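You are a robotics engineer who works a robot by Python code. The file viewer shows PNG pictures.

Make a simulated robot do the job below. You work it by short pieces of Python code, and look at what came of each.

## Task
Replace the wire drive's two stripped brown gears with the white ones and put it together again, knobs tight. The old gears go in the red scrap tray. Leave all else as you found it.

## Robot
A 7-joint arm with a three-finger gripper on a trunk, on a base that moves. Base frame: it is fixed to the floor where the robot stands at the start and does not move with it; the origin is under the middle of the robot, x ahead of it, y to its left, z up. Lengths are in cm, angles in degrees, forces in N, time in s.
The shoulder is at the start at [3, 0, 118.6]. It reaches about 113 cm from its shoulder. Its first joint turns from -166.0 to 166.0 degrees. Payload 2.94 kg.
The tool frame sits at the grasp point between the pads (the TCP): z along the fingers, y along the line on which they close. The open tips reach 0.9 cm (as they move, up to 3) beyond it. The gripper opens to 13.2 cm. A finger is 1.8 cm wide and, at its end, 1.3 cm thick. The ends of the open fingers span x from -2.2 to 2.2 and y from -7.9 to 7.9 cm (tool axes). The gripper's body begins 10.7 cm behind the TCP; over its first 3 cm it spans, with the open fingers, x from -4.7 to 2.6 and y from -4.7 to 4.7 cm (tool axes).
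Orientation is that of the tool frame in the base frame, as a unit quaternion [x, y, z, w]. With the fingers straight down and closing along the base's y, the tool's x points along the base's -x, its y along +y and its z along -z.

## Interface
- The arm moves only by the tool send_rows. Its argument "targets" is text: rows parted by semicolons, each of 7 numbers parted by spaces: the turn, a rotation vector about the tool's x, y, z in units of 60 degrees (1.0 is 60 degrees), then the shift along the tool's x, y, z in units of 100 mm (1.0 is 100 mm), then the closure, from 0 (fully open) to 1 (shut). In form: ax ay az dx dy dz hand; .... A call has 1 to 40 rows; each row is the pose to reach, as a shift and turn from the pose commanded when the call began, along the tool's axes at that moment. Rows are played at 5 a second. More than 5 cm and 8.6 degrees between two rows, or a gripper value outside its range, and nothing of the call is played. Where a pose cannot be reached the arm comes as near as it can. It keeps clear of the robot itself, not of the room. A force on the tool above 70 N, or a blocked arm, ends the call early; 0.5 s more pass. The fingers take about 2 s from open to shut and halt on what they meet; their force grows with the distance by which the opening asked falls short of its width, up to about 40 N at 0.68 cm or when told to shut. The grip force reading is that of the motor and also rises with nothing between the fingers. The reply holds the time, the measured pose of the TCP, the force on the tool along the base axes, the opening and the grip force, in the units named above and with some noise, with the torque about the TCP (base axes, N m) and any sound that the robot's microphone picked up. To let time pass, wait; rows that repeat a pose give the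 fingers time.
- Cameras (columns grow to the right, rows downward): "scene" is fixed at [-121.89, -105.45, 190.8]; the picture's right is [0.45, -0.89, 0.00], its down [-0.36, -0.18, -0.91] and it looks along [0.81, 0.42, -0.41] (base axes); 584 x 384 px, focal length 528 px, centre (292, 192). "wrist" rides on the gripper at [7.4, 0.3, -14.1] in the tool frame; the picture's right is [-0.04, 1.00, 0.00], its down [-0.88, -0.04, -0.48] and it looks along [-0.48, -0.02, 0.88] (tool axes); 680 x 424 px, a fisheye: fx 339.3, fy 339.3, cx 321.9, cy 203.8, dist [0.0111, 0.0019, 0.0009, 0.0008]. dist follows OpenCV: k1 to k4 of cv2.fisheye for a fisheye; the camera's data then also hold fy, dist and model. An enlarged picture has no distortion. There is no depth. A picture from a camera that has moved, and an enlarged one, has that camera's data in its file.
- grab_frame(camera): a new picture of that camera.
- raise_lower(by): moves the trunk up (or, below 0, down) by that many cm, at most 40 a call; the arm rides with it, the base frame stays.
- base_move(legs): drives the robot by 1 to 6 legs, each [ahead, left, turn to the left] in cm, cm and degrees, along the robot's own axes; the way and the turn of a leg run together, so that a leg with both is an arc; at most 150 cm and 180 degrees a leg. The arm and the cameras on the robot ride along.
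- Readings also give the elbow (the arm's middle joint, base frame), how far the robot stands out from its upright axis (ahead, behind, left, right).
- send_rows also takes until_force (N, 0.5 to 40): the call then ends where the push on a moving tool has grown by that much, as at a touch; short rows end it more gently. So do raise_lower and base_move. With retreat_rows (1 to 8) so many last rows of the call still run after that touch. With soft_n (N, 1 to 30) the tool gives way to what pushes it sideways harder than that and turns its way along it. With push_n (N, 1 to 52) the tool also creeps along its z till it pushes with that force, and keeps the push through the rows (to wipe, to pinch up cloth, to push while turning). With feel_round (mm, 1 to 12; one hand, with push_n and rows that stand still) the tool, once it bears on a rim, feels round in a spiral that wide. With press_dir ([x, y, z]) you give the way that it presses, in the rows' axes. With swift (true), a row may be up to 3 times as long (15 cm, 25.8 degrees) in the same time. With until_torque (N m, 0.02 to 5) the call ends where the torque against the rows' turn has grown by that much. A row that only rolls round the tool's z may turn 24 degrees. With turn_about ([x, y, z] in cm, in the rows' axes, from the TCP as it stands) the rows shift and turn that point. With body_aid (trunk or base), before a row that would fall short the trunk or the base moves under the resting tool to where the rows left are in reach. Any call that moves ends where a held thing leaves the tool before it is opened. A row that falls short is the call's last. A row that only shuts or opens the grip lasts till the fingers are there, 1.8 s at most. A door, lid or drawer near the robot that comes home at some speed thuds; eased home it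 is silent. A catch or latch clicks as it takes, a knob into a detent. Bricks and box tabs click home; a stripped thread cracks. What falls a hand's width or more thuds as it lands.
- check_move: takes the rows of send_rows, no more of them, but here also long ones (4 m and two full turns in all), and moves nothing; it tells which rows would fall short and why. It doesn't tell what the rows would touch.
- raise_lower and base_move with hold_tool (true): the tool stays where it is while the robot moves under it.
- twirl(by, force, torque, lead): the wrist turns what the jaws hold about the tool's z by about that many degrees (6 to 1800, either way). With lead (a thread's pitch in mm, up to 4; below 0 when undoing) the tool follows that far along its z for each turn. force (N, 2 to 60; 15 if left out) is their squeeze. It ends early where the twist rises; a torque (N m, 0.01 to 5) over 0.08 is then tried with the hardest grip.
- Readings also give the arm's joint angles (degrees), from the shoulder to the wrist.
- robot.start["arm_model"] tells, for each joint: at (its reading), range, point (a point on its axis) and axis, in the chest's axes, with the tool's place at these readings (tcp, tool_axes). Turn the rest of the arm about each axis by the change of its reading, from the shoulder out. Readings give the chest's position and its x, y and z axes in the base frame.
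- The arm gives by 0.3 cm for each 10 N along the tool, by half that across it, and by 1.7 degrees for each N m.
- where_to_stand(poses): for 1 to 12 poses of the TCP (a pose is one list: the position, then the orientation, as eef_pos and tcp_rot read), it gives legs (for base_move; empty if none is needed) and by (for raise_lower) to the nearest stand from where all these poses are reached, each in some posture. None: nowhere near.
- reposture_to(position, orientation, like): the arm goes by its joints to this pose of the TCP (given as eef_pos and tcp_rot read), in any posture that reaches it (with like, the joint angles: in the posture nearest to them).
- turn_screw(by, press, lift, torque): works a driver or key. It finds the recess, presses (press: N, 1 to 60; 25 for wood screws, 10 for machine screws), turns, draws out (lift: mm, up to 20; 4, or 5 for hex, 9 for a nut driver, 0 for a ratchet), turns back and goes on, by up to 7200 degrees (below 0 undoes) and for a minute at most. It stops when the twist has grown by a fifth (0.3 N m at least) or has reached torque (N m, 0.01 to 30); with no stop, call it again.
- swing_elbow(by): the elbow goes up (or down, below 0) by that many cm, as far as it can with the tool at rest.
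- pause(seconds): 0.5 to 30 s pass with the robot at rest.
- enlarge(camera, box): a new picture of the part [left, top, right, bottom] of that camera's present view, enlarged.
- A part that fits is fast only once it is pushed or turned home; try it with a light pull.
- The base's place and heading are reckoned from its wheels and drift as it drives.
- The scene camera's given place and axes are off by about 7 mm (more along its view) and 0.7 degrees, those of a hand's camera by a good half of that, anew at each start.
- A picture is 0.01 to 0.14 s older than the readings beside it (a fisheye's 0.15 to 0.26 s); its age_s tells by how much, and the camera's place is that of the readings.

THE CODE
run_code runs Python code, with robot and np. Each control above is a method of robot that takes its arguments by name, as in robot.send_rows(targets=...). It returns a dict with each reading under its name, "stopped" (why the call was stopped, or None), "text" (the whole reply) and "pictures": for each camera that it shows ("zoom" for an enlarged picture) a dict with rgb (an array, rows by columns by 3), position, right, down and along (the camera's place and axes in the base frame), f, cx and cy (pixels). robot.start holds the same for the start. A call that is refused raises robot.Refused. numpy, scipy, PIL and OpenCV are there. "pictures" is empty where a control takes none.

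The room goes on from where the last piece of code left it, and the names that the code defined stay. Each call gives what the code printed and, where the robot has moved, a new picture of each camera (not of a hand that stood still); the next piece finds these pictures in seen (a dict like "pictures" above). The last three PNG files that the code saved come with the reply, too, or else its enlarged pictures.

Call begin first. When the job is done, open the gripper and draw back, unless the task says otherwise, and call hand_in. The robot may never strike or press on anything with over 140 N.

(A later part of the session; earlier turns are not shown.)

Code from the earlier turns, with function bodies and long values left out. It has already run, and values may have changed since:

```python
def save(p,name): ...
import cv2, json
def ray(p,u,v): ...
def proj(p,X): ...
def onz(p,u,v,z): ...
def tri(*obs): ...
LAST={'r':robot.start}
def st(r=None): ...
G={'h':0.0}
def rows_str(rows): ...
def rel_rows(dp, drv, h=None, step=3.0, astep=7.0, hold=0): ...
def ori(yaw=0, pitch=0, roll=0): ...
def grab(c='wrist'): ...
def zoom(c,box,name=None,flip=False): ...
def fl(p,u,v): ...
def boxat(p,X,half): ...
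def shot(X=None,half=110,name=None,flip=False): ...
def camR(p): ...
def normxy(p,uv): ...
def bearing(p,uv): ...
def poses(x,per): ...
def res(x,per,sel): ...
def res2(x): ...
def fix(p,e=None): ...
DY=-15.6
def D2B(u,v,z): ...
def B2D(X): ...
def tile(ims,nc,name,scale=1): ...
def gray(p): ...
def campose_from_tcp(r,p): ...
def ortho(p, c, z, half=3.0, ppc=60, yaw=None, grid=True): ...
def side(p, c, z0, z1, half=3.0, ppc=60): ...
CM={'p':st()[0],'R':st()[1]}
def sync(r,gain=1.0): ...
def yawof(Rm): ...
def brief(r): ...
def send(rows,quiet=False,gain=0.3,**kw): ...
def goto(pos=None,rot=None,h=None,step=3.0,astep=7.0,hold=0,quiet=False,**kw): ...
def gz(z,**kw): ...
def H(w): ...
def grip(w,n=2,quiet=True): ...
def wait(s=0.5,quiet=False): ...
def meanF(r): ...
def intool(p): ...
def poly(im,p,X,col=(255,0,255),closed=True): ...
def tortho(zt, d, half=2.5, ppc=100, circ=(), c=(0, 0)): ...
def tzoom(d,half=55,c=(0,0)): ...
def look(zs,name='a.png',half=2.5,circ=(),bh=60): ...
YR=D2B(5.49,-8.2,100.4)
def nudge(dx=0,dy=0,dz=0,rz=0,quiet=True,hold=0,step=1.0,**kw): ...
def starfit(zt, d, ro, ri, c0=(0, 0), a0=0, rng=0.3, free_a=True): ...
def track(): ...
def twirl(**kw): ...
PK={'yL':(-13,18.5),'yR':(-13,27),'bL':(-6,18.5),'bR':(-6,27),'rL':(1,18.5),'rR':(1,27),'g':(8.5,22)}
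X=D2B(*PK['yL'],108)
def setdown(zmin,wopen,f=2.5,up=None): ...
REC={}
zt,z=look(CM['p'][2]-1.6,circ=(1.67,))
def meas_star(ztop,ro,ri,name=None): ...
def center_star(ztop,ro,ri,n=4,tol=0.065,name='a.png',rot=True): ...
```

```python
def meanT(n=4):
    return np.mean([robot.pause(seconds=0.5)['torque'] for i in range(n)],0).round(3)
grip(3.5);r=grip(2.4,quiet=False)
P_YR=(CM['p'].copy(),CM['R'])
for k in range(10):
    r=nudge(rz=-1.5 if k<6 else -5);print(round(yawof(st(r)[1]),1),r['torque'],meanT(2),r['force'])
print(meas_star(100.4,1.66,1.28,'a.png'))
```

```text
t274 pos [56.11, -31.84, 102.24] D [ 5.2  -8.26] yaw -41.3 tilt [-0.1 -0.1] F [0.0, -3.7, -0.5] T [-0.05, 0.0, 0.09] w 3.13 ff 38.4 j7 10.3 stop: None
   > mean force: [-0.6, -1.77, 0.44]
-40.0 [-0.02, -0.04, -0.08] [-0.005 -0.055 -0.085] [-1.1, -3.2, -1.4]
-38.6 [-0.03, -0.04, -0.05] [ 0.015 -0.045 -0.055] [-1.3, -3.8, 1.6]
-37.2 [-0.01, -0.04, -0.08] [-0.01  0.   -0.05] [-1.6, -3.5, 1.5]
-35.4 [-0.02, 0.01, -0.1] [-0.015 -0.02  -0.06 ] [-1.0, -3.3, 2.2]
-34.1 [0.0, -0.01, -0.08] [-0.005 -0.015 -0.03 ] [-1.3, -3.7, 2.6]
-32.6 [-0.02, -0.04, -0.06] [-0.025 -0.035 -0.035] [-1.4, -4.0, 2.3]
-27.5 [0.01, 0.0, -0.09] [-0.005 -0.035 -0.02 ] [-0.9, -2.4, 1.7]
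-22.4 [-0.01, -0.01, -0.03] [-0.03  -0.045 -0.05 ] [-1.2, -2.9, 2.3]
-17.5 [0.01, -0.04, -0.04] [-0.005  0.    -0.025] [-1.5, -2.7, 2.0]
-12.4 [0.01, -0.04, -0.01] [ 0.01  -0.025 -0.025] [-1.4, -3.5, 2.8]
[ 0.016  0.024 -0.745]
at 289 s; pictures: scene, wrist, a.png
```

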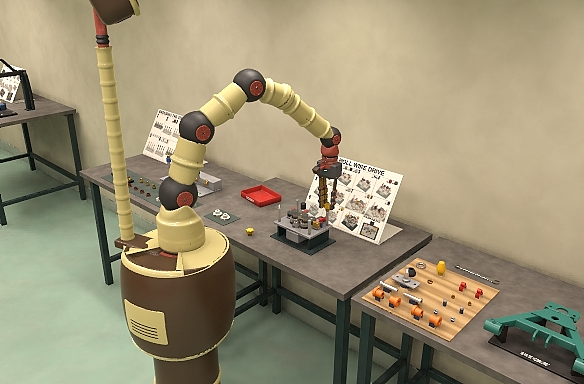

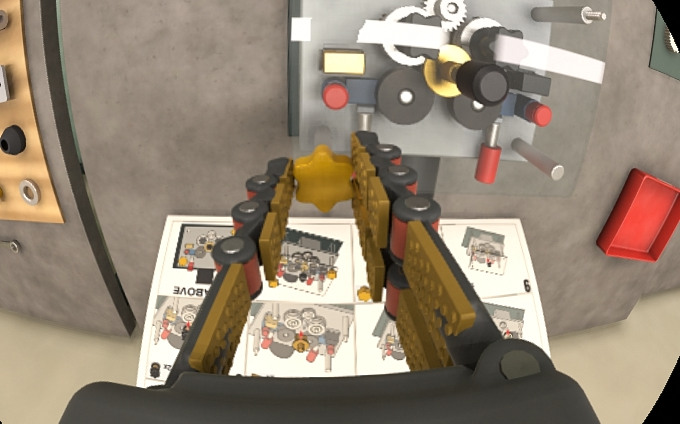

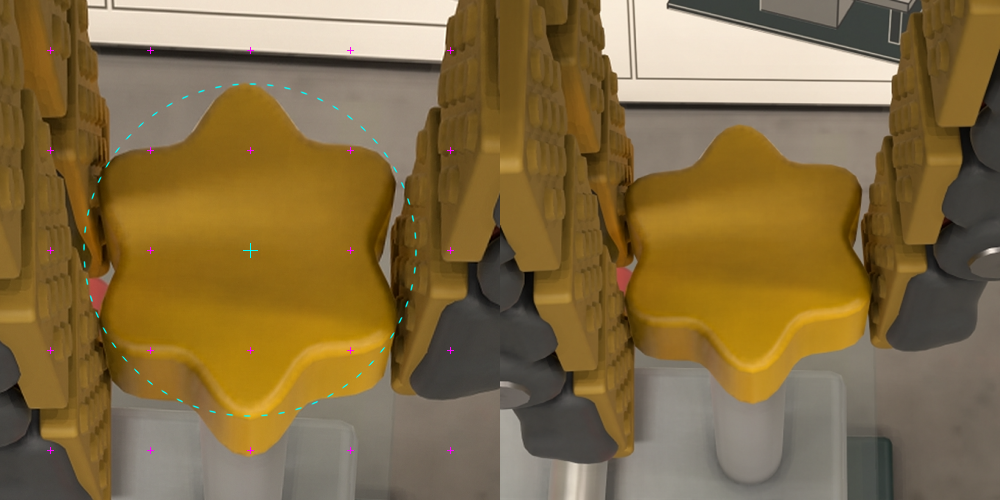

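```python
tot=-29
for k in range(4):
    r=twirl(by=-900,force=18,lead=-1.25)
    if r['stopped']: break
print(meas_star(CM['p'][2]-1.6,1.66,1.28,'a.png'))
```

```text
t350 pos [56.48, -31.79, 102.47] D [ 5.55 -8.12] yaw 117.6 tilt [ 0.8 -0.1] F [-0.1, -1.1, 0.5] T [-0.02, -0.01, 0.0] w 4.76 ff 0.2 j7 -149.1 stop: None
   > mean force: [-0.54, -0.27, -0.05]
   > fingers rolled: -850.0
   > strokes: 6
t406 pos [56.13, -31.83, 103.13] D [ 5.22 -8.25] yaw 118.7 tilt [ 0.6 -0.1] F [0.2, 0.4, -0.8] T [0.02, -0.03, -0.01] w 3.22 ff 39.9 j7 -149.8 stop: it has come off its thread and is still held
   > fingers rolled: -720.0
   > strokes: 5
   > stopped: it has come off its thread and is still held
[ 0.18   0.035 -0.707]
at 406 s; pictures: scene, wrist, a.png
```

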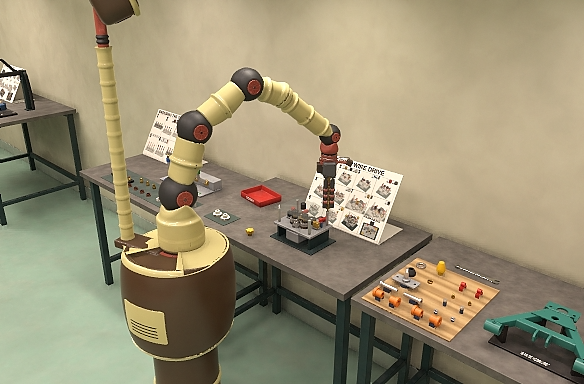

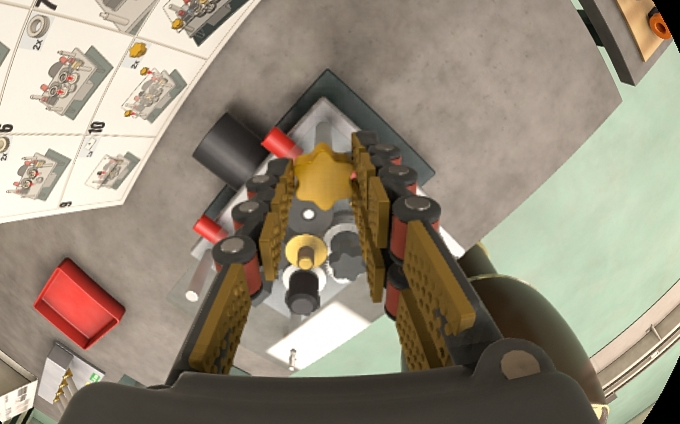

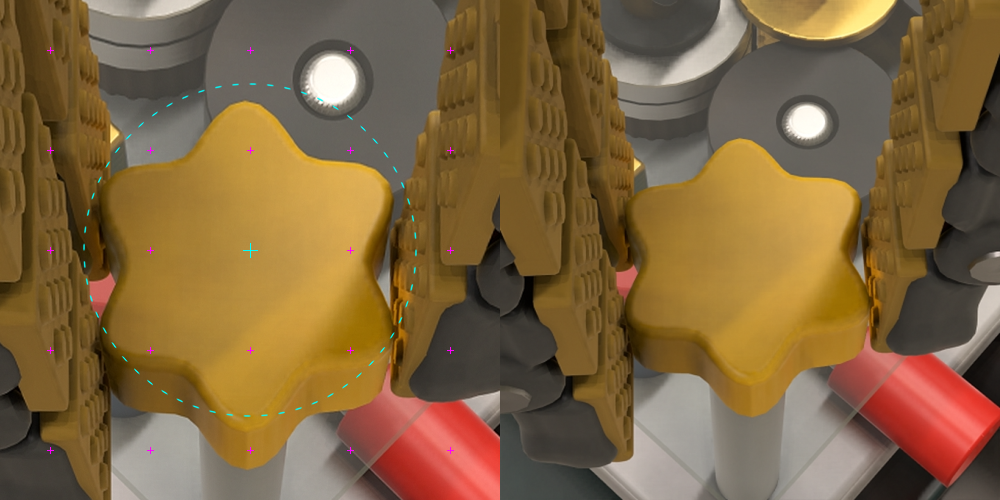

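```python
G['h']=H(2.6)
r=gz(105.7,step=0.3,until_force=5)
r=gz(109,quiet=True)
X=D2B(*PK['yR'],109)
goto(X,ori(60),quiet=True);goto(X,ori(DY),quiet=True)
r=gz(89.4)
REC['yR']=setdown(87.4,4.6)
print(meas_star(86.3,1.66,1.28,'a.png'))
r=gz(94,quiet=True)
```

```text
t408 pos [56.18, -31.79, 105.66] D [ 5.26 -8.2 ] yaw 118.7 tilt [ 0.6 -0.1] F [-0.1, -0.6, 0.0] T [0.04, 0.0, 0.02] w 3.22 ff 24.8 j7 -149.8 stop: None
t418 pos [48.29, 6.96, 89.57] D [-12.76  27.  ] yaw -15.4 tilt [ 0.1 -0.5] F [0.1, 0.5, -0.3] T [-0.01, -0.02, 0.01] w 3.22 ff 24.6 j7 25.0 stop: None
t422 pos [48.04, 7.19, 88.26] D [-13.06  27.16] yaw -15.4 tilt [ 0.1 -0.5] F [-0.4, -0.6, -0.3] T [0.01, 0.03, 0.01] w 3.22 ff 24.8 j7 25.3 stop: stopped in row 15: the force on the tool changed by as much as was asked; the commanded pose now lies on the row's line, as far along as the tool got
   > stopped in row 15: the force on the tool changed by as much as was asked; the commanded pose now lies on the row's line, as far along as the tool got
t422 pos [48.04, 7.18, 88.27] D [-13.06  27.15] yaw -15.4 tilt [ 0.1 -0.5] F [-0.2, 0.3, -0.5] T [0.0, -0.02, 0.01] w 3.22 ff 25.0 j7 25.3 stop: None
   > mean force: [-0.27, 0.08, 0.01]
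t423 pos [48.09, 7.14, 88.23] D [-13.    27.12] yaw -15.4 tilt [ 0.1 -0.5] F [-0.6, 0.5, 0.8] T [-0.02, 0.01, 0.0] w 3.22 ff 25.3 j7 25.1 stop: None
   > mean force: [-0.36, 0.07, 0.74]
t424 pos [48.19, 7.1, 88.03] D [-12.9   27.11] yaw -15.9 tilt [-0.  -0.3] F [0.1, -1.1, -0.2] T [-0.02, 0.02, -0.02] w 4.55 ff 0.1 j7 25.8 stop: None
   > mean force: [-0.19, 0.03, 0.25]
[-0.001 -0.041  0.062]
at 426 s; pictures: scene, wrist, a.png
```

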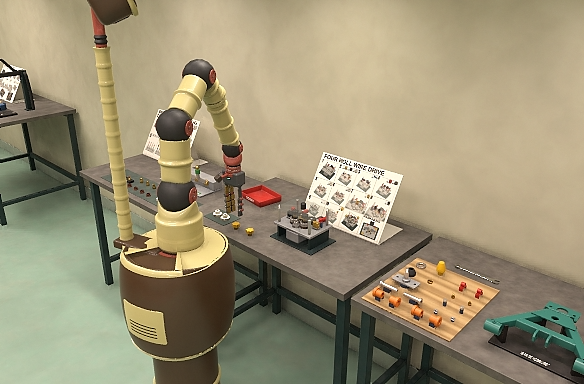

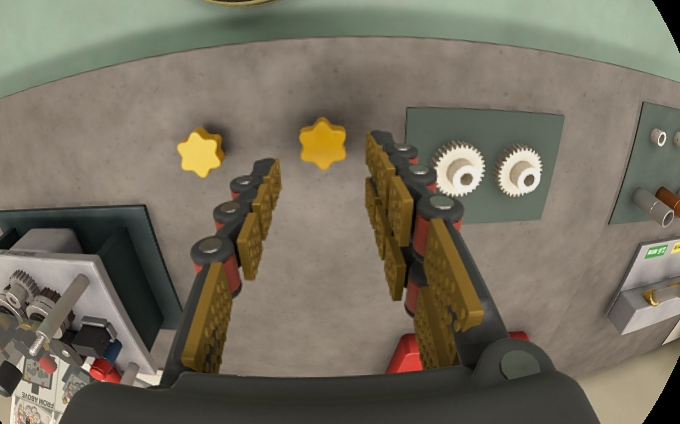

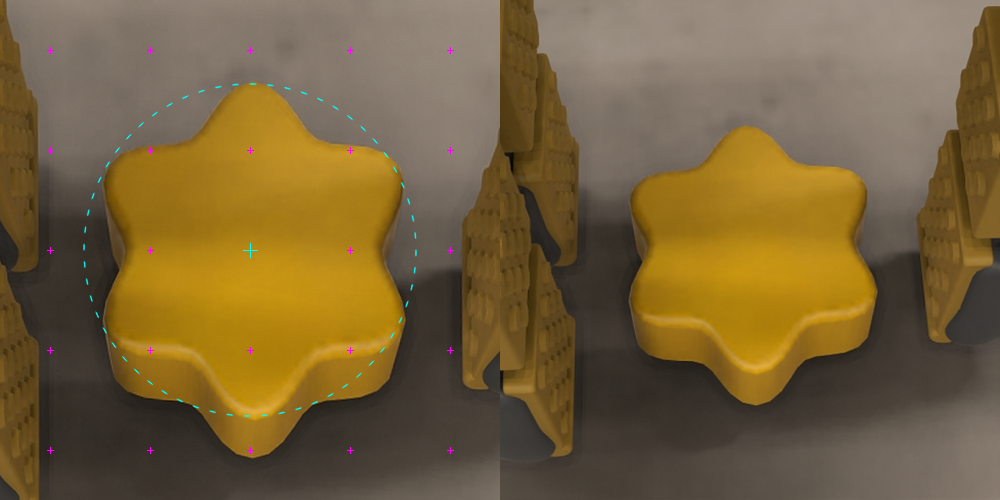

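```python
from scipy.optimize import minimize
def circfit(zt,d,rad,c0=(0,0),rng=0.3,arc=(0,360),fit_r=False,sig=1.2):
    # arc in degrees about tool z from +x (0 = toward the camera)
    g=cv2.GaussianBlur(np.asarray(zt['rgb']).astype(np.float32),(0,0),sig)
    t=np.radians(np.arange(arc[0],arc[1],3.))
    def samp(x,rr):
        uv=proj(zt,np.c_[x[0]+rr*np.cos(t),x[1]+rr*np.sin(t),np.full_like(t,d)]).astype(np.float32)
        return cv2.remap(g,uv[None,:,0],uv[None,:,1],cv2.INTER_LINEAR)[0]
    def sc(x):
        rr=x[2] if fit_r else rad
        return -np.sqrt(np.linalg.norm(samp(x,rr+0.02)-samp(x,rr-0.02),axis=1)+1).mean()
    best=min(((sc([x,y,r_]),x,y,r_) for x in c0[0]+np.arange(-rng,rng+.01,.03) for y in c0[1]+np.arange(-rng,rng+.01,.03) for r_ in (rad+np.arange(-.09,.1,.03) if fit_r else [rad])))
    x0=np.array(best[1:]);o=minimize(sc,x0,method='Nelder-Mead',options=dict(initial_simplex=[x0,x0+[.02,0,0],x0+[0,.02,0],x0+[0,0,.02]],xatol=.002))
    return np.r_[o.x[:2],o.x[2] if fit_r else rad,-o.fun].round(3)
gz(108,quiet=True)
CH=D2B(-0.1,0,100.2)
goto([CH[0],CH[1],108],ori(DY),h=H(3.8),quiet=True)
gz(104.5)
zt,z=look([100.2,100.0],circ=(0.78,1.1),half=2)
p=fix(grab())
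za=fix(zoom('wrist',boxat(p,D2B(-5.5,8.2,98),35),'b.png',True));zb=fix(zoom('wrist',boxat(p,D2B(5.5,-8.2,98),35)))
tile([side(za,D2B(-5.5,8.2,0),95.5,100.5,2,100),ortho(za,D2B(-5.5,8.2,0),97.7,2,100),side(zb,D2B(5.5,-8.2,0),95.5,100.5,2,100)],3,'b.png')
```

```text
t431 pos [53.35, -22.54, 104.5] D [ 0.05 -0.05] yaw -15.7 tilt [0.1 0.2] F [-0.8, -0.4, -0.3] T [-0.01, 0.0, -0.03] w 3.76 ff 0.1 j7 -8.9 stop: None
at 431 s; pictures: scene, wrist, a.png, b.png
```

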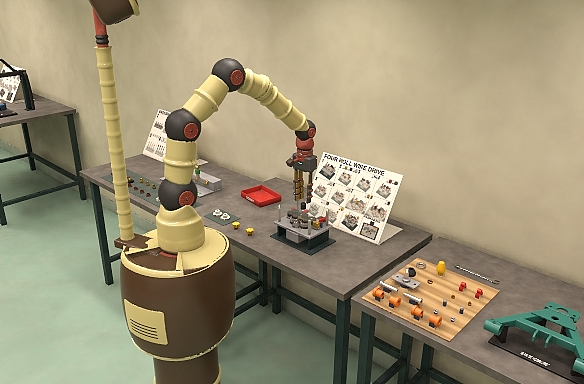

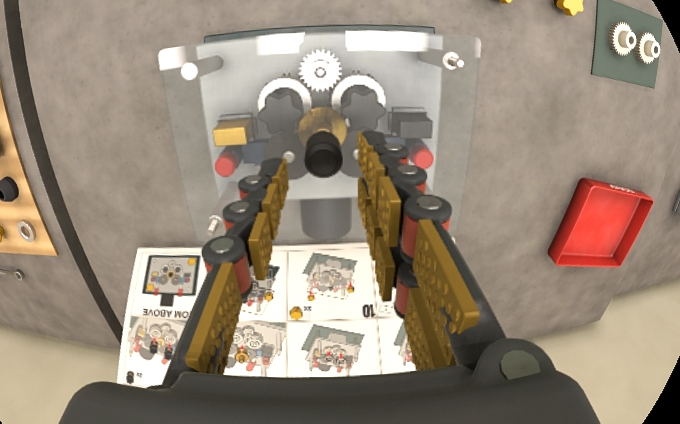

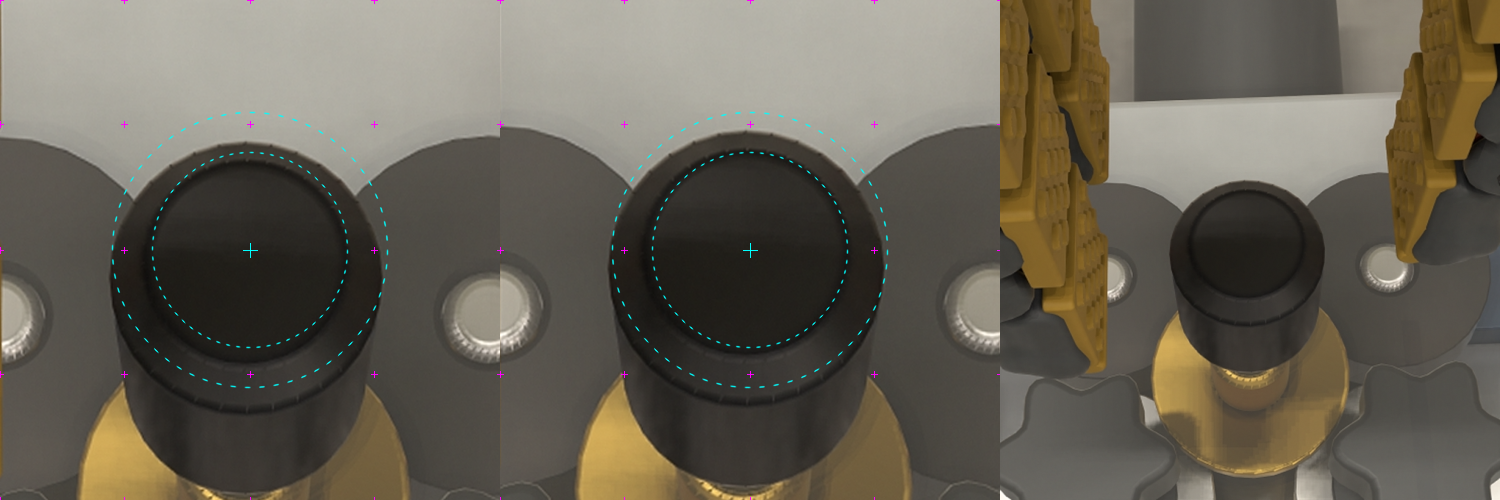

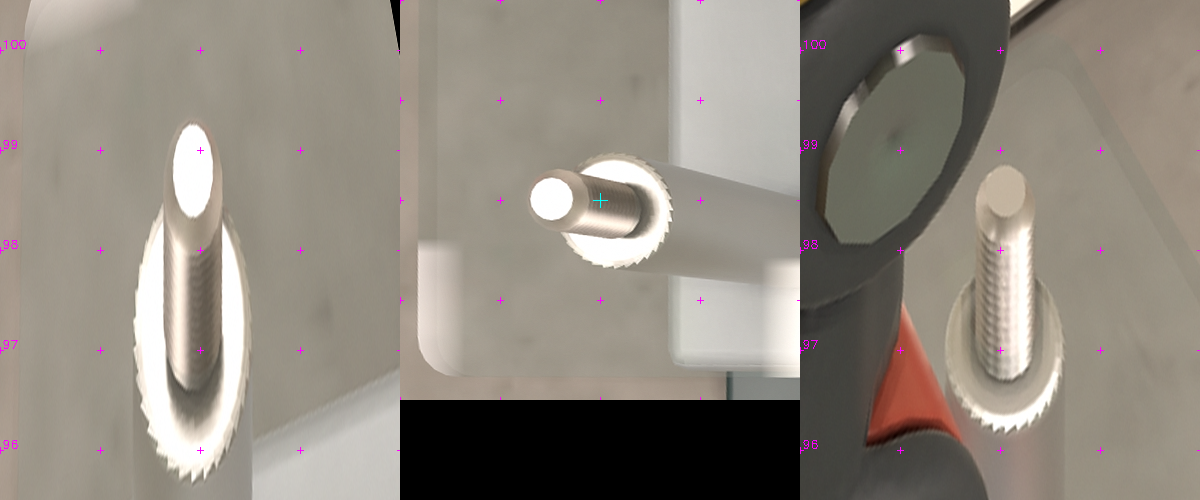

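```python
def meas_circ(ztop,rad,name=None,half=2.5,bh=55,circ=None,**kw):
    r=wait(0.5,True)
    if np.linalg.norm(meanF(r))<2: sync(r,0.2)
    d=CM['p'][2]-ztop
    zt,z=tzoom(d,bh);s_=circfit(zt,d,rad,**kw)
    LAST['zt']=zt;LAST['z']=z
    if name:
        ppc=int(250/half);im=tortho(zt,d,half,ppc,circ or ());m=(im.shape[0]-1)/2
        for a in range(0,360,10): cv2.ellipse(im,(int((m-s_[1]*ppc)*16),int((m+s_[0]*ppc)*16)),(int(s_[2]*ppc*16),)*2,0,a,a+4,(255,0,0),1,cv2.LINE_AA,4)
        tile([im,cv2.resize(np.asarray(z['rgb']).astype(np.uint8)[::-1,::-1],(500,500),interpolation=cv2.INTER_AREA)],2,name)
    return s_
def center_circ(ztop,rad,n=4,tol=0.065,name='a.png',off=(0,0),**kw):
    for k in range(n):
        s_=meas_circ(ztop,rad,name,**kw);print('  circ',s_,B2D(CM['p']).round(2))
        e=s_[:2]-off
        if np.hypot(*e)<tol: break
        if k<n-1: nudge(e[0]*0.8,e[1]*0.8)
    return s_
gz(101.45,step=0.5,until_force=4)
center_circ(99.8,1.1)
r=grip(2.5);r=grip(1.4,quiet=False)
P_CV=(CM['p'].copy(),CM['R'])
print(meas_circ(99.8,1.1,'b.png'))
CV_ON=(grab(),LAST['zt'],CM['p'].copy())
```

```text
t433 pos [53.42, -22.46, 101.28] D [0.09 0.05] yaw -15.7 tilt [0.1 0.2] F [-0.6, 1.1, 0.2] T [-0.04, -0.01, 0.01] w 3.76 ff 0.1 j7 -8.8 stop: None
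  circ [0.001 0.023 1.1   7.89 ] [  0.03  -0.01 101.37]
t436 pos [53.31, -22.48, 101.35] D [-0.01 -0.  ] yaw -15.5 tilt [-0.1  0.4] F [1.1, -0.1, -0.3] T [0.01, -0.07, -0.08] w 2.15 ff 38.7 j7 -9.1 stop: None
   > mean force: [0.14, 0.21, 0.1]
[0.04  0.004 1.1   7.295]
at 436 s; pictures: scene, wrist, a.png, b.png
```

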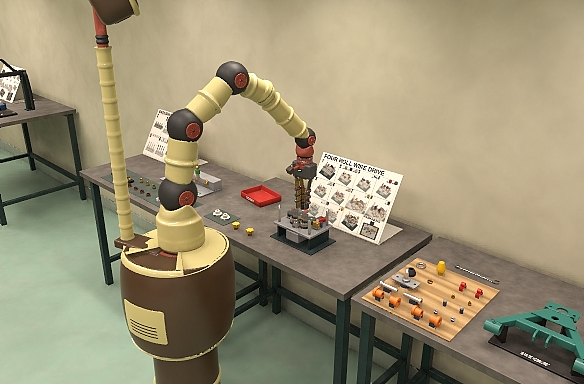

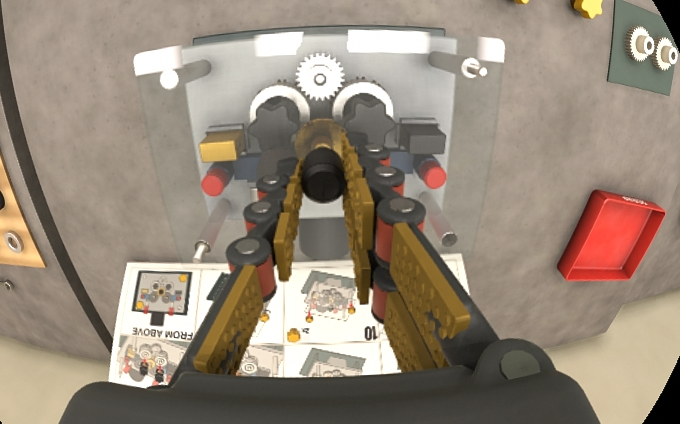

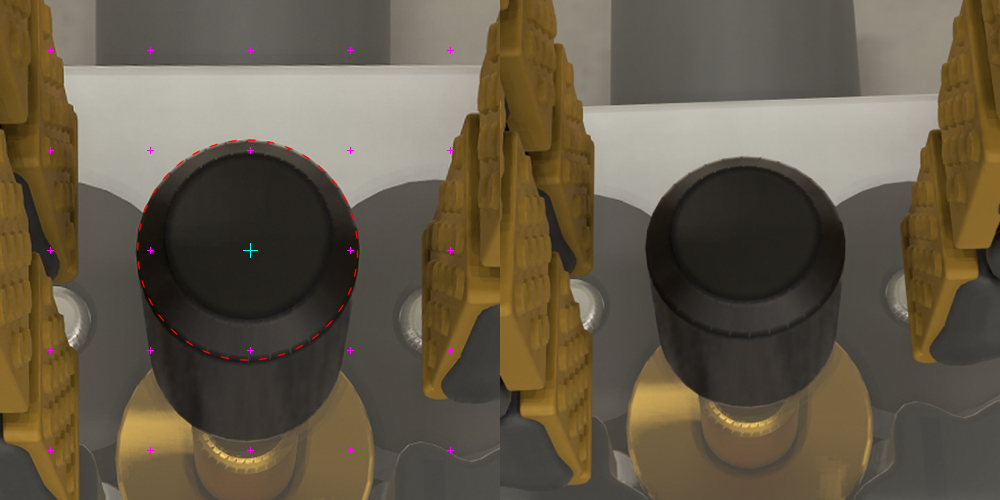

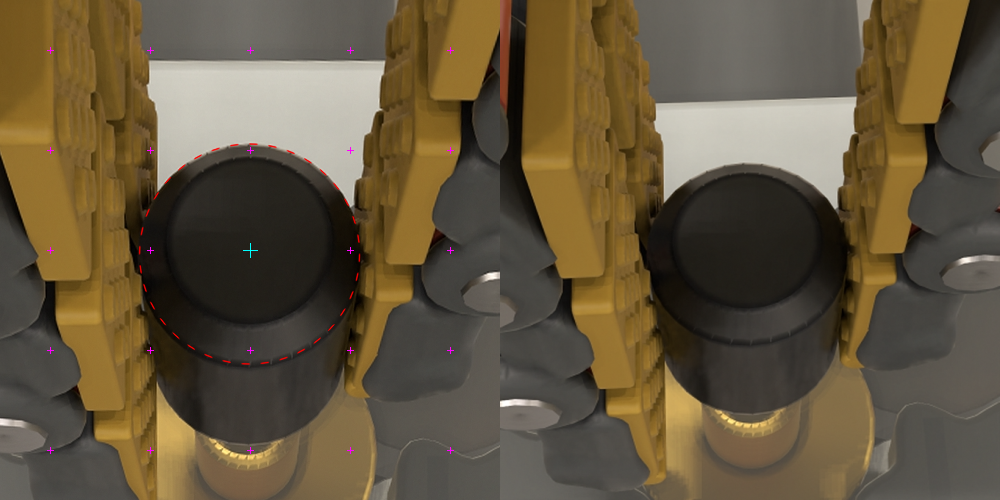

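```python
def coverviews():
    a=zoom('wrist',[125,30,205,110]);b=zoom('wrist',[435,25,515,105]);c=zoom('wrist',[160,215,240,295])
    return a,b,c
CV0=coverviews()
r=gz(103.6,step=0.15,until_force=6)
r=wait()
CV1=coverviews()
tile([x['rgb'] for x in CV0+CV1],3,'a.png',0.7)
```

```text
t440 pos [53.31, -22.51, 103.62] D [-0.   -0.03] yaw -15.5 tilt [-0.2  0.4] F [-0.3, -0.5, -1.6] T [0.0, -0.01, 0.01] w 2.15 ff 38.5 j7 -9.2 stop: None
t440 pos [53.32, -22.52, 103.6] D [ 0.01 -0.04] yaw -15.5 tilt [-0.2  0.4] F [-0.3, 0.5, -1.2] T [-0.03, -0.01, 0.01] w 2.15 ff 38.6 j7 -9.2 stop: None
   > mean force: [-0.12, 0.08, -1.53]
at 440 s; pictures: scene, wrist, a.png
```

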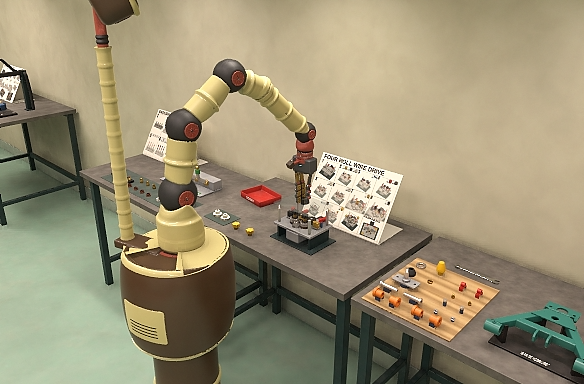

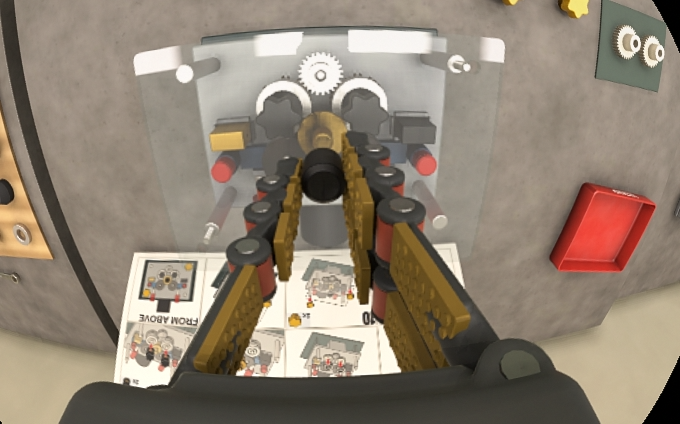

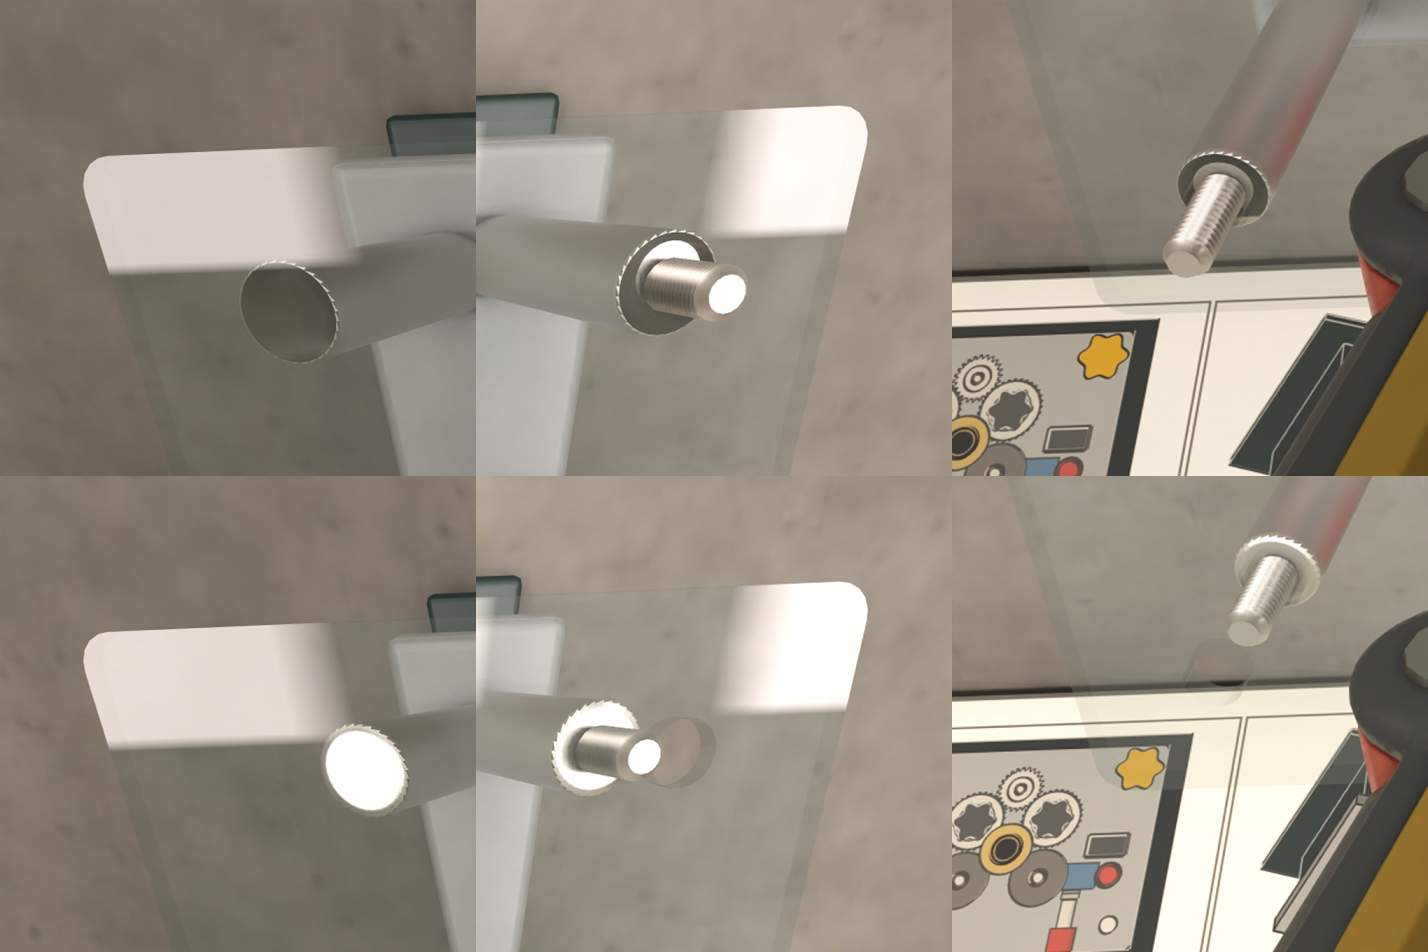

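```python
gz(106,quiet=True)
X=D2B(-3,-23.4,106)
goto(X,ori(DY),step=2,quiet=True)
gz(92,step=1.5,until_force=4)
```

```text
t450 pos [44.17, -44.17, 91.94] D [ -2.98 -23.35] yaw -15.4 tilt [0.1 0.1] F [0.0, -0.4, -1.0] T [0.02, 0.01, 0.01] w 2.15 ff 37.9 j7 -32.1 stop: None
at 450 s; pictures: scene, wrist
```

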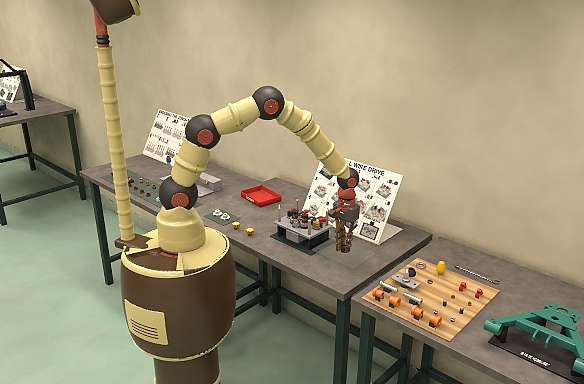

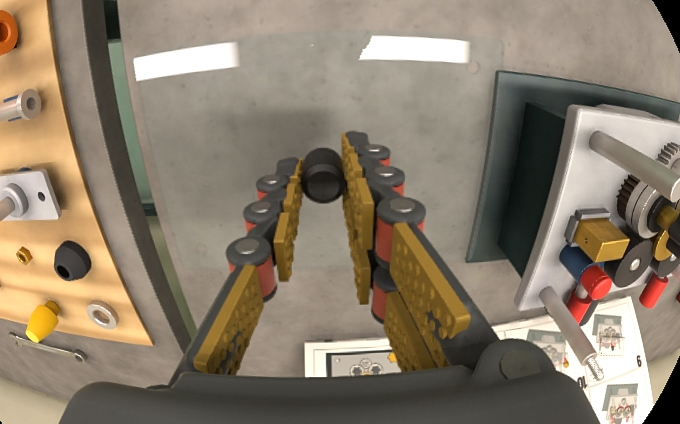

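```python
gz(89,step=0.7,until_force=4)
REC['cv']=setdown(87.3,3.8,f=3)
print(meas_circ(86.2,1.1,'a.png'))
CVP=coverviews()
r=gz(95,quiet=True)
```

```text
t452 pos [44.23, -44.31, 88.87] D [ -2.88 -23.47] yaw -15.4 tilt [0.1 0.1] F [-0.8, -0.7, -1.1] T [0.02, 0.0, 0.02] w 2.15 ff 38.0 j7 -32.1 stop: None
t456 pos [44.26, -44.34, 87.66] D [ -2.85 -23.49] yaw -15.4 tilt [0.1 0.1] F [-0.5, 0.5, 0.1] T [0.05, -0.11, 0.04] w 2.15 ff 38.1 j7 -32.1 stop: stopped in row 17: the force on the tool changed by as much as was asked; the commanded pose now lies on the row's line, as far along as the tool got
   > stopped in row 17: the force on the tool changed by as much as was asked; the commanded pose now lies on the row's line, as far along as the tool got
t456 pos [44.4, -44.22, 87.73] D [ -2.75 -23.34] yaw -15.4 tilt [0.1 0.1] F [-1.2, 0.2, 0.5] T [-0.13, 0.06, -0.03] w 2.15 ff 38.1 j7 -32.1 stop: None
   > mean force: [-0.07, 0.0, -0.17]
t457 pos [44.37, -44.26, 87.73] D [ -2.76 -23.38] yaw -15.4 tilt [0.1 0.1] F [0.1, 0.3, -0.5] T [-0.01, -0.06, -0.02] w 2.15 ff 38.5 j7 -32.1 stop: None
   > mean force: [-0.17, 0.63, 0.02]
t458 pos [44.17, -44.27, 87.58] D [ -2.95 -23.45] yaw -15.4 tilt [ 0.2 -0. ] F [0.2, 0.4, 0.7] T [-0.02, -0.02, 0.04] w 3.84 ff 0.1 j7 -31.9 stop: None
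   > mean force: [0.27, -0.07, 0.38]
[ 0.06  -0.024  1.1    5.759]
at 461 s; pictures: scene, wrist, a.png
```

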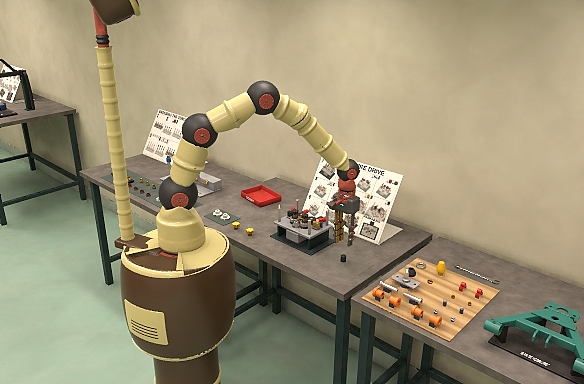

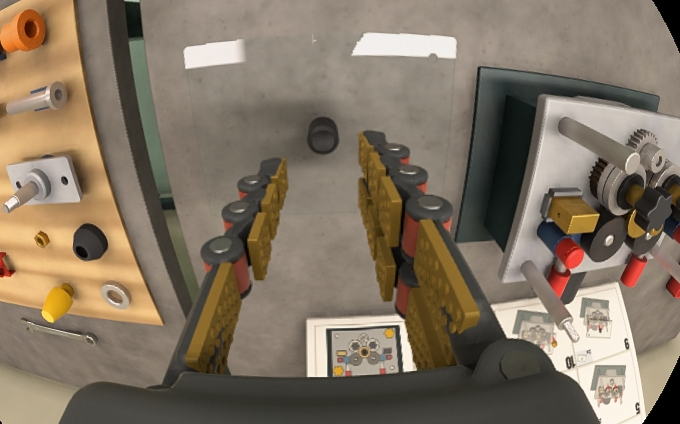

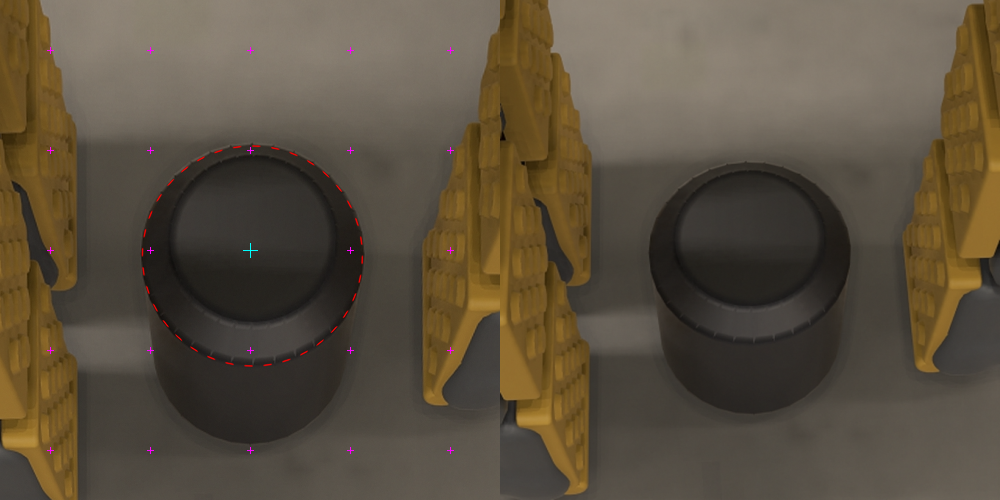

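```python
gz(108,quiet=True)
V=[]
def view(pos,rot,X,half=70,name=None):
    goto(pos,rot,quiet=True);r=wait(0.5,True);sync(r,0.3)
    p=fix(grab());z=fix(zoom('wrist',boxat(p,X,half),name,True));V.append(z);return z
grip(9)
Xc=D2B(-1,0,94)
view(D2B(2,0,105),ori(DY),Xc,75,'a.png')
view(D2B(-8,0,102),ori(DY,35),Xc,75,'b.png')
view(D2B(-6,0,107),ori(DY,0),Xc,75)
view(D2B(-1,8,105),ori(DY-90,25),Xc,75,'c.png')
goto(D2B(-2,0,107),ori(DY),quiet=True)
```

```text
at 479 s; pictures: scene, wrist, a.png, b.png, c.png
```

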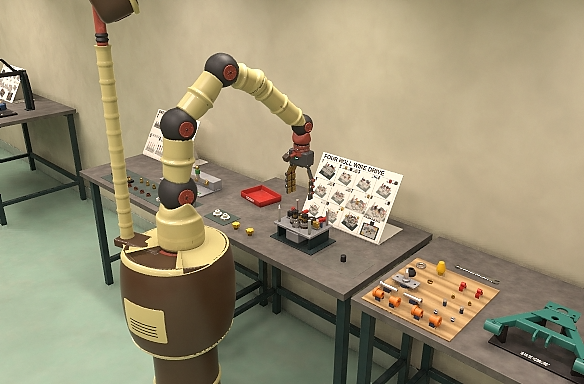

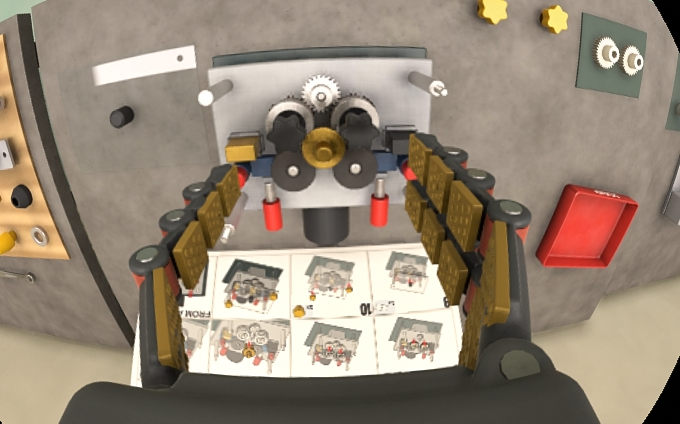

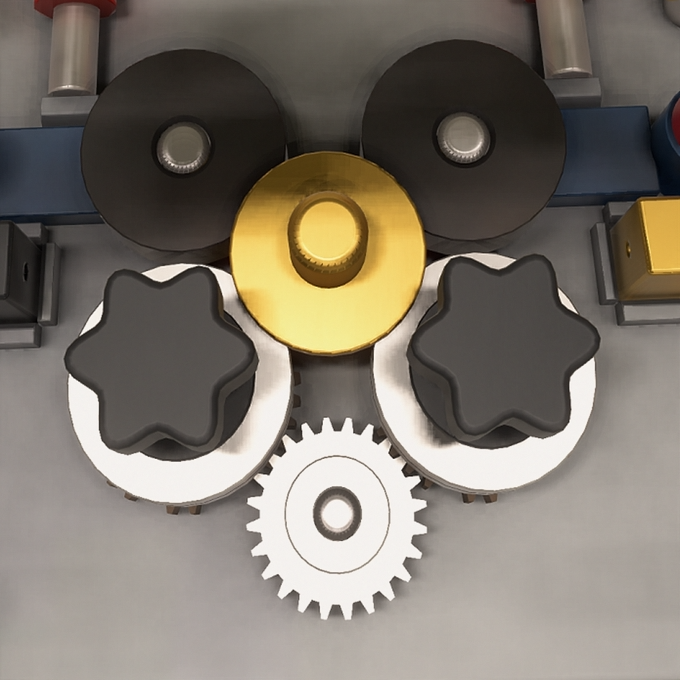

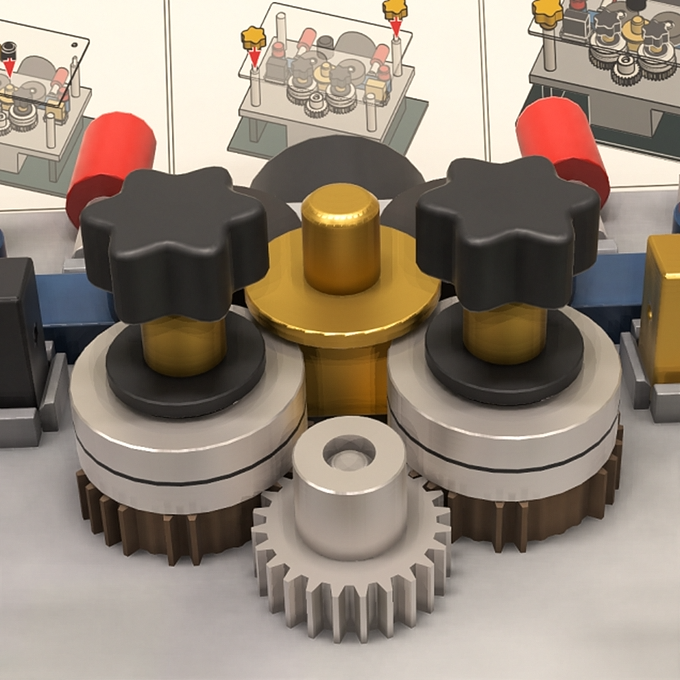

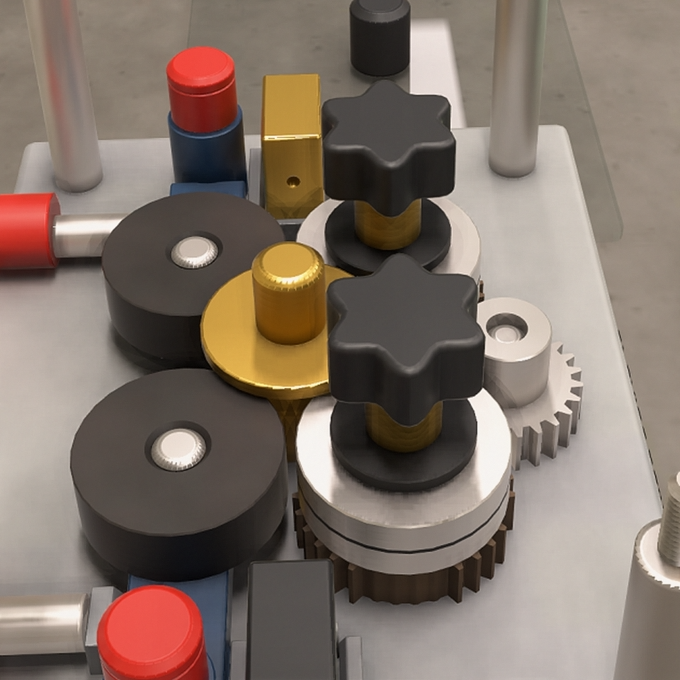

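```python
def mvfit(views,c,z,rad,zr=0.4,arc=(0,360),fixxy=False):
    gs=[cv2.GaussianBlur(np.asarray(v['rgb']).astype(np.float32),(0,0),1.2) for v in views]
    t=np.radians(np.arange(arc[0],arc[1],4.)+DY)
    def sc(x):
        s_=0
        for v,g in zip(views,gs):
            o=[]
            for rr in (x[3]+.025,x[3]-.025):
                uv=proj(v,np.c_[x[0]+rr*np.cos(t),x[1]+rr*np.sin(t),np.full_like(t,x[2])]).astype(np.float32)
                o.append(cv2.remap(g,uv[None,:,0],uv[None,:,1],cv2.INTER_LINEAR)[0])
            s_+=np.sqrt(np.linalg.norm(o[0]-o[1],axis=1)+1).mean()
        return -s_/len(views)
    best=min((sc([c[0]+a,c[1]+b,z+dz,rad+dr]),c[0]+a,c[1]+b,z+dz,rad+dr) for a in (-.08,0,.08) for b in (-.08,0,.08) for dz in np.arange(-zr,zr+.01,.08) for dr in (-.06,0,.06))
    x0=np.array(best[1:]);o=minimize(sc,x0,method='Nelder-Mead',options=dict(initial_simplex=[x0]+list(x0+0.04*np.eye(4)),xatol=.003))
    return B2D(o.x[:3]).round(2),round(o.x[3],2),round(-o.fun,1)
for nm,c,z,rad in [('ringL',(-2,2.7),93.5,1.97),('ringR',(-2,-2.7),93.5,1.97),('flange',(0,0),93.9,1.72),('gtop',(0,0),95.5,0.55),('rollL',(2.1,2.7),93.7,1.97),('rollR',(2.1,-2.7),93.7,1.97),('pinhub',(-4.25,0),93.8,0.88),('bkflL',(-2,2.7),93.8,1.28)]:
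    print(nm,mvfit(V[:4],D2B(*c,0),z,rad))
print('bk top',tri(fl(V[0],160,358),fl(V[1],173,212),fl(V[3],403,313)))
print('guide top',tri(fl(V[0],327,228),fl(V[1],339,199),fl(V[3],287,261)))
tile([side(V[1],D2B(-2,2.7,0),89.5,98,2.6,80),side(V[1],D2B(0,0,0),89.5,98,2.6,80),side(V[1],D2B(-4.25,0,0),89.5,98,2.6,80)],3,'a.png')
tile([ortho(V[0],D2B(-2,2.7,0),96.7,2,100),ortho(V[0],D2B(-2,-2.7,0),96.7,2,100),ortho(V[0],D2B(-4.25,0,0),92.3,2,100)],3,'b.png')
```

```text
ringL (array([-2.1 ,  2.75, 93.64]), np.float64(1.96), np.float64(6.6))
ringR (array([-2.06, -2.65, 93.27]), np.float64(1.98), np.float64(5.6))
flange (array([-0.08,  0.05, 94.06]), np.float64(1.77), np.float64(7.0))
gtop (array([-0.13,  0.07, 95.66]), np.float64(0.54), np.float64(7.4))
rollL (array([ 2.01,  2.76, 93.67]), np.float64(1.95), np.float64(4.9))
rollR (array([ 2.02, -2.62, 93.63]), np.float64(1.95), np.float64(4.6))
pinhub (array([-4.33,  0.05, 93.65]), np.float64(0.88), np.float64(5.4))
bkflL (array([-2.09,  2.76, 93.78]), np.float64(1.36), np.float64(5.8))
bk top (array([ 52.03, -19.32,  96.92]), [0.09, 0.15, 0.11])
guide top (array([ 53.29, -22.42,  95.79]), [0.05, 0.15, 0.11])
at 479 s; pictures: a.png, b.png
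```

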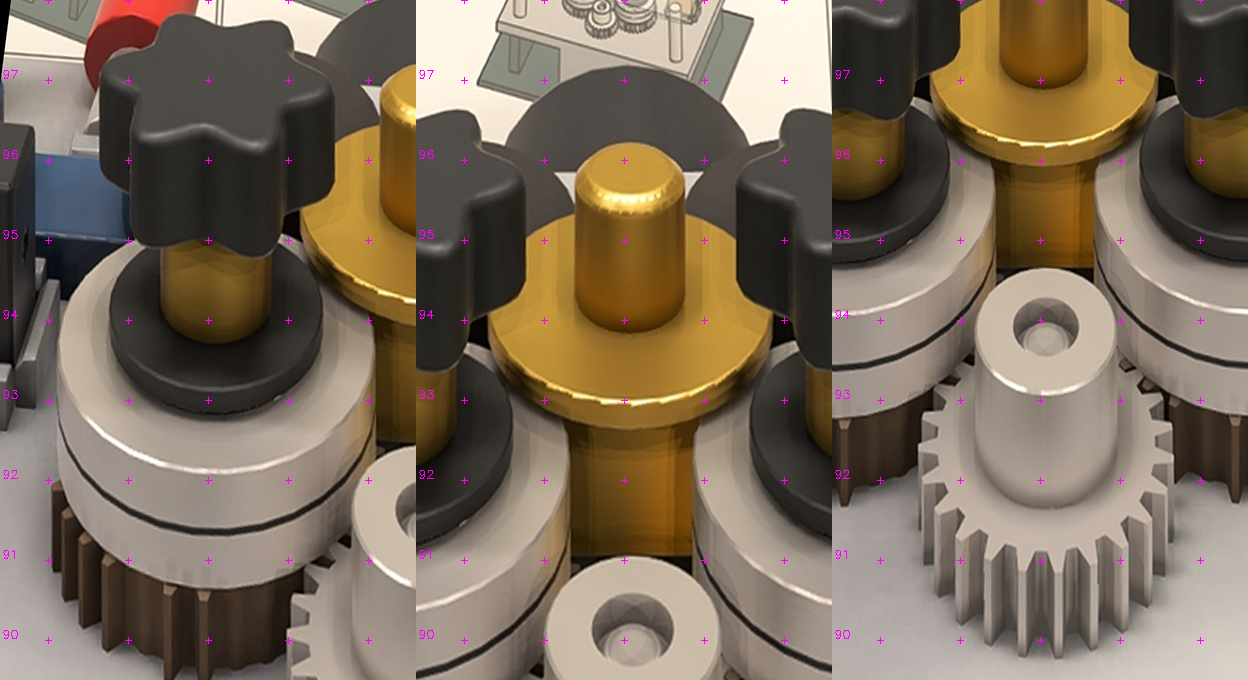

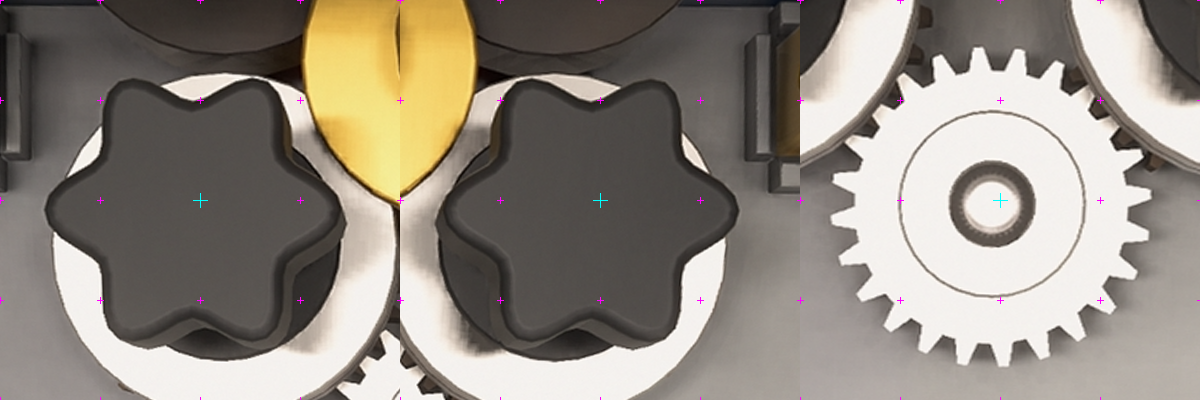

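```python
BL=D2B(-2.08,2.75,96.8);BR=D2B(-2.07,-2.65,96.8)
goto([BL[0],BL[1],103],ori(DY+30),h=H(3.6),quiet=True)
gz(100.7,quiet=True)
center_star(96.8,1.46,1.12,n=3,tol=0.1)
gz(99.2,step=0.3,until_force=3)
center_star(96.8,1.46,1.12)
```

```text
star [ 0.081 -0.021  0.473] [ -2.1    2.79 100.67]
t484 pos [52.1, -19.17, 99.08] D [-2.07  2.86] yaw 14.5 tilt [-0.1 -0.1] F [-0.9, -0.5, 0.0] T [-0.01, 0.02, 0.03] w 3.62 ff 0.0 j7 -35.8 stop: None
  star [ 0.165 -0.063  0.435] [-2.09  2.82 99.15]
  star [ 0.054 -0.026  0.49 ] [-2.18  2.71 99.15]
at 485 s; pictures: scene, wrist, a.png
```

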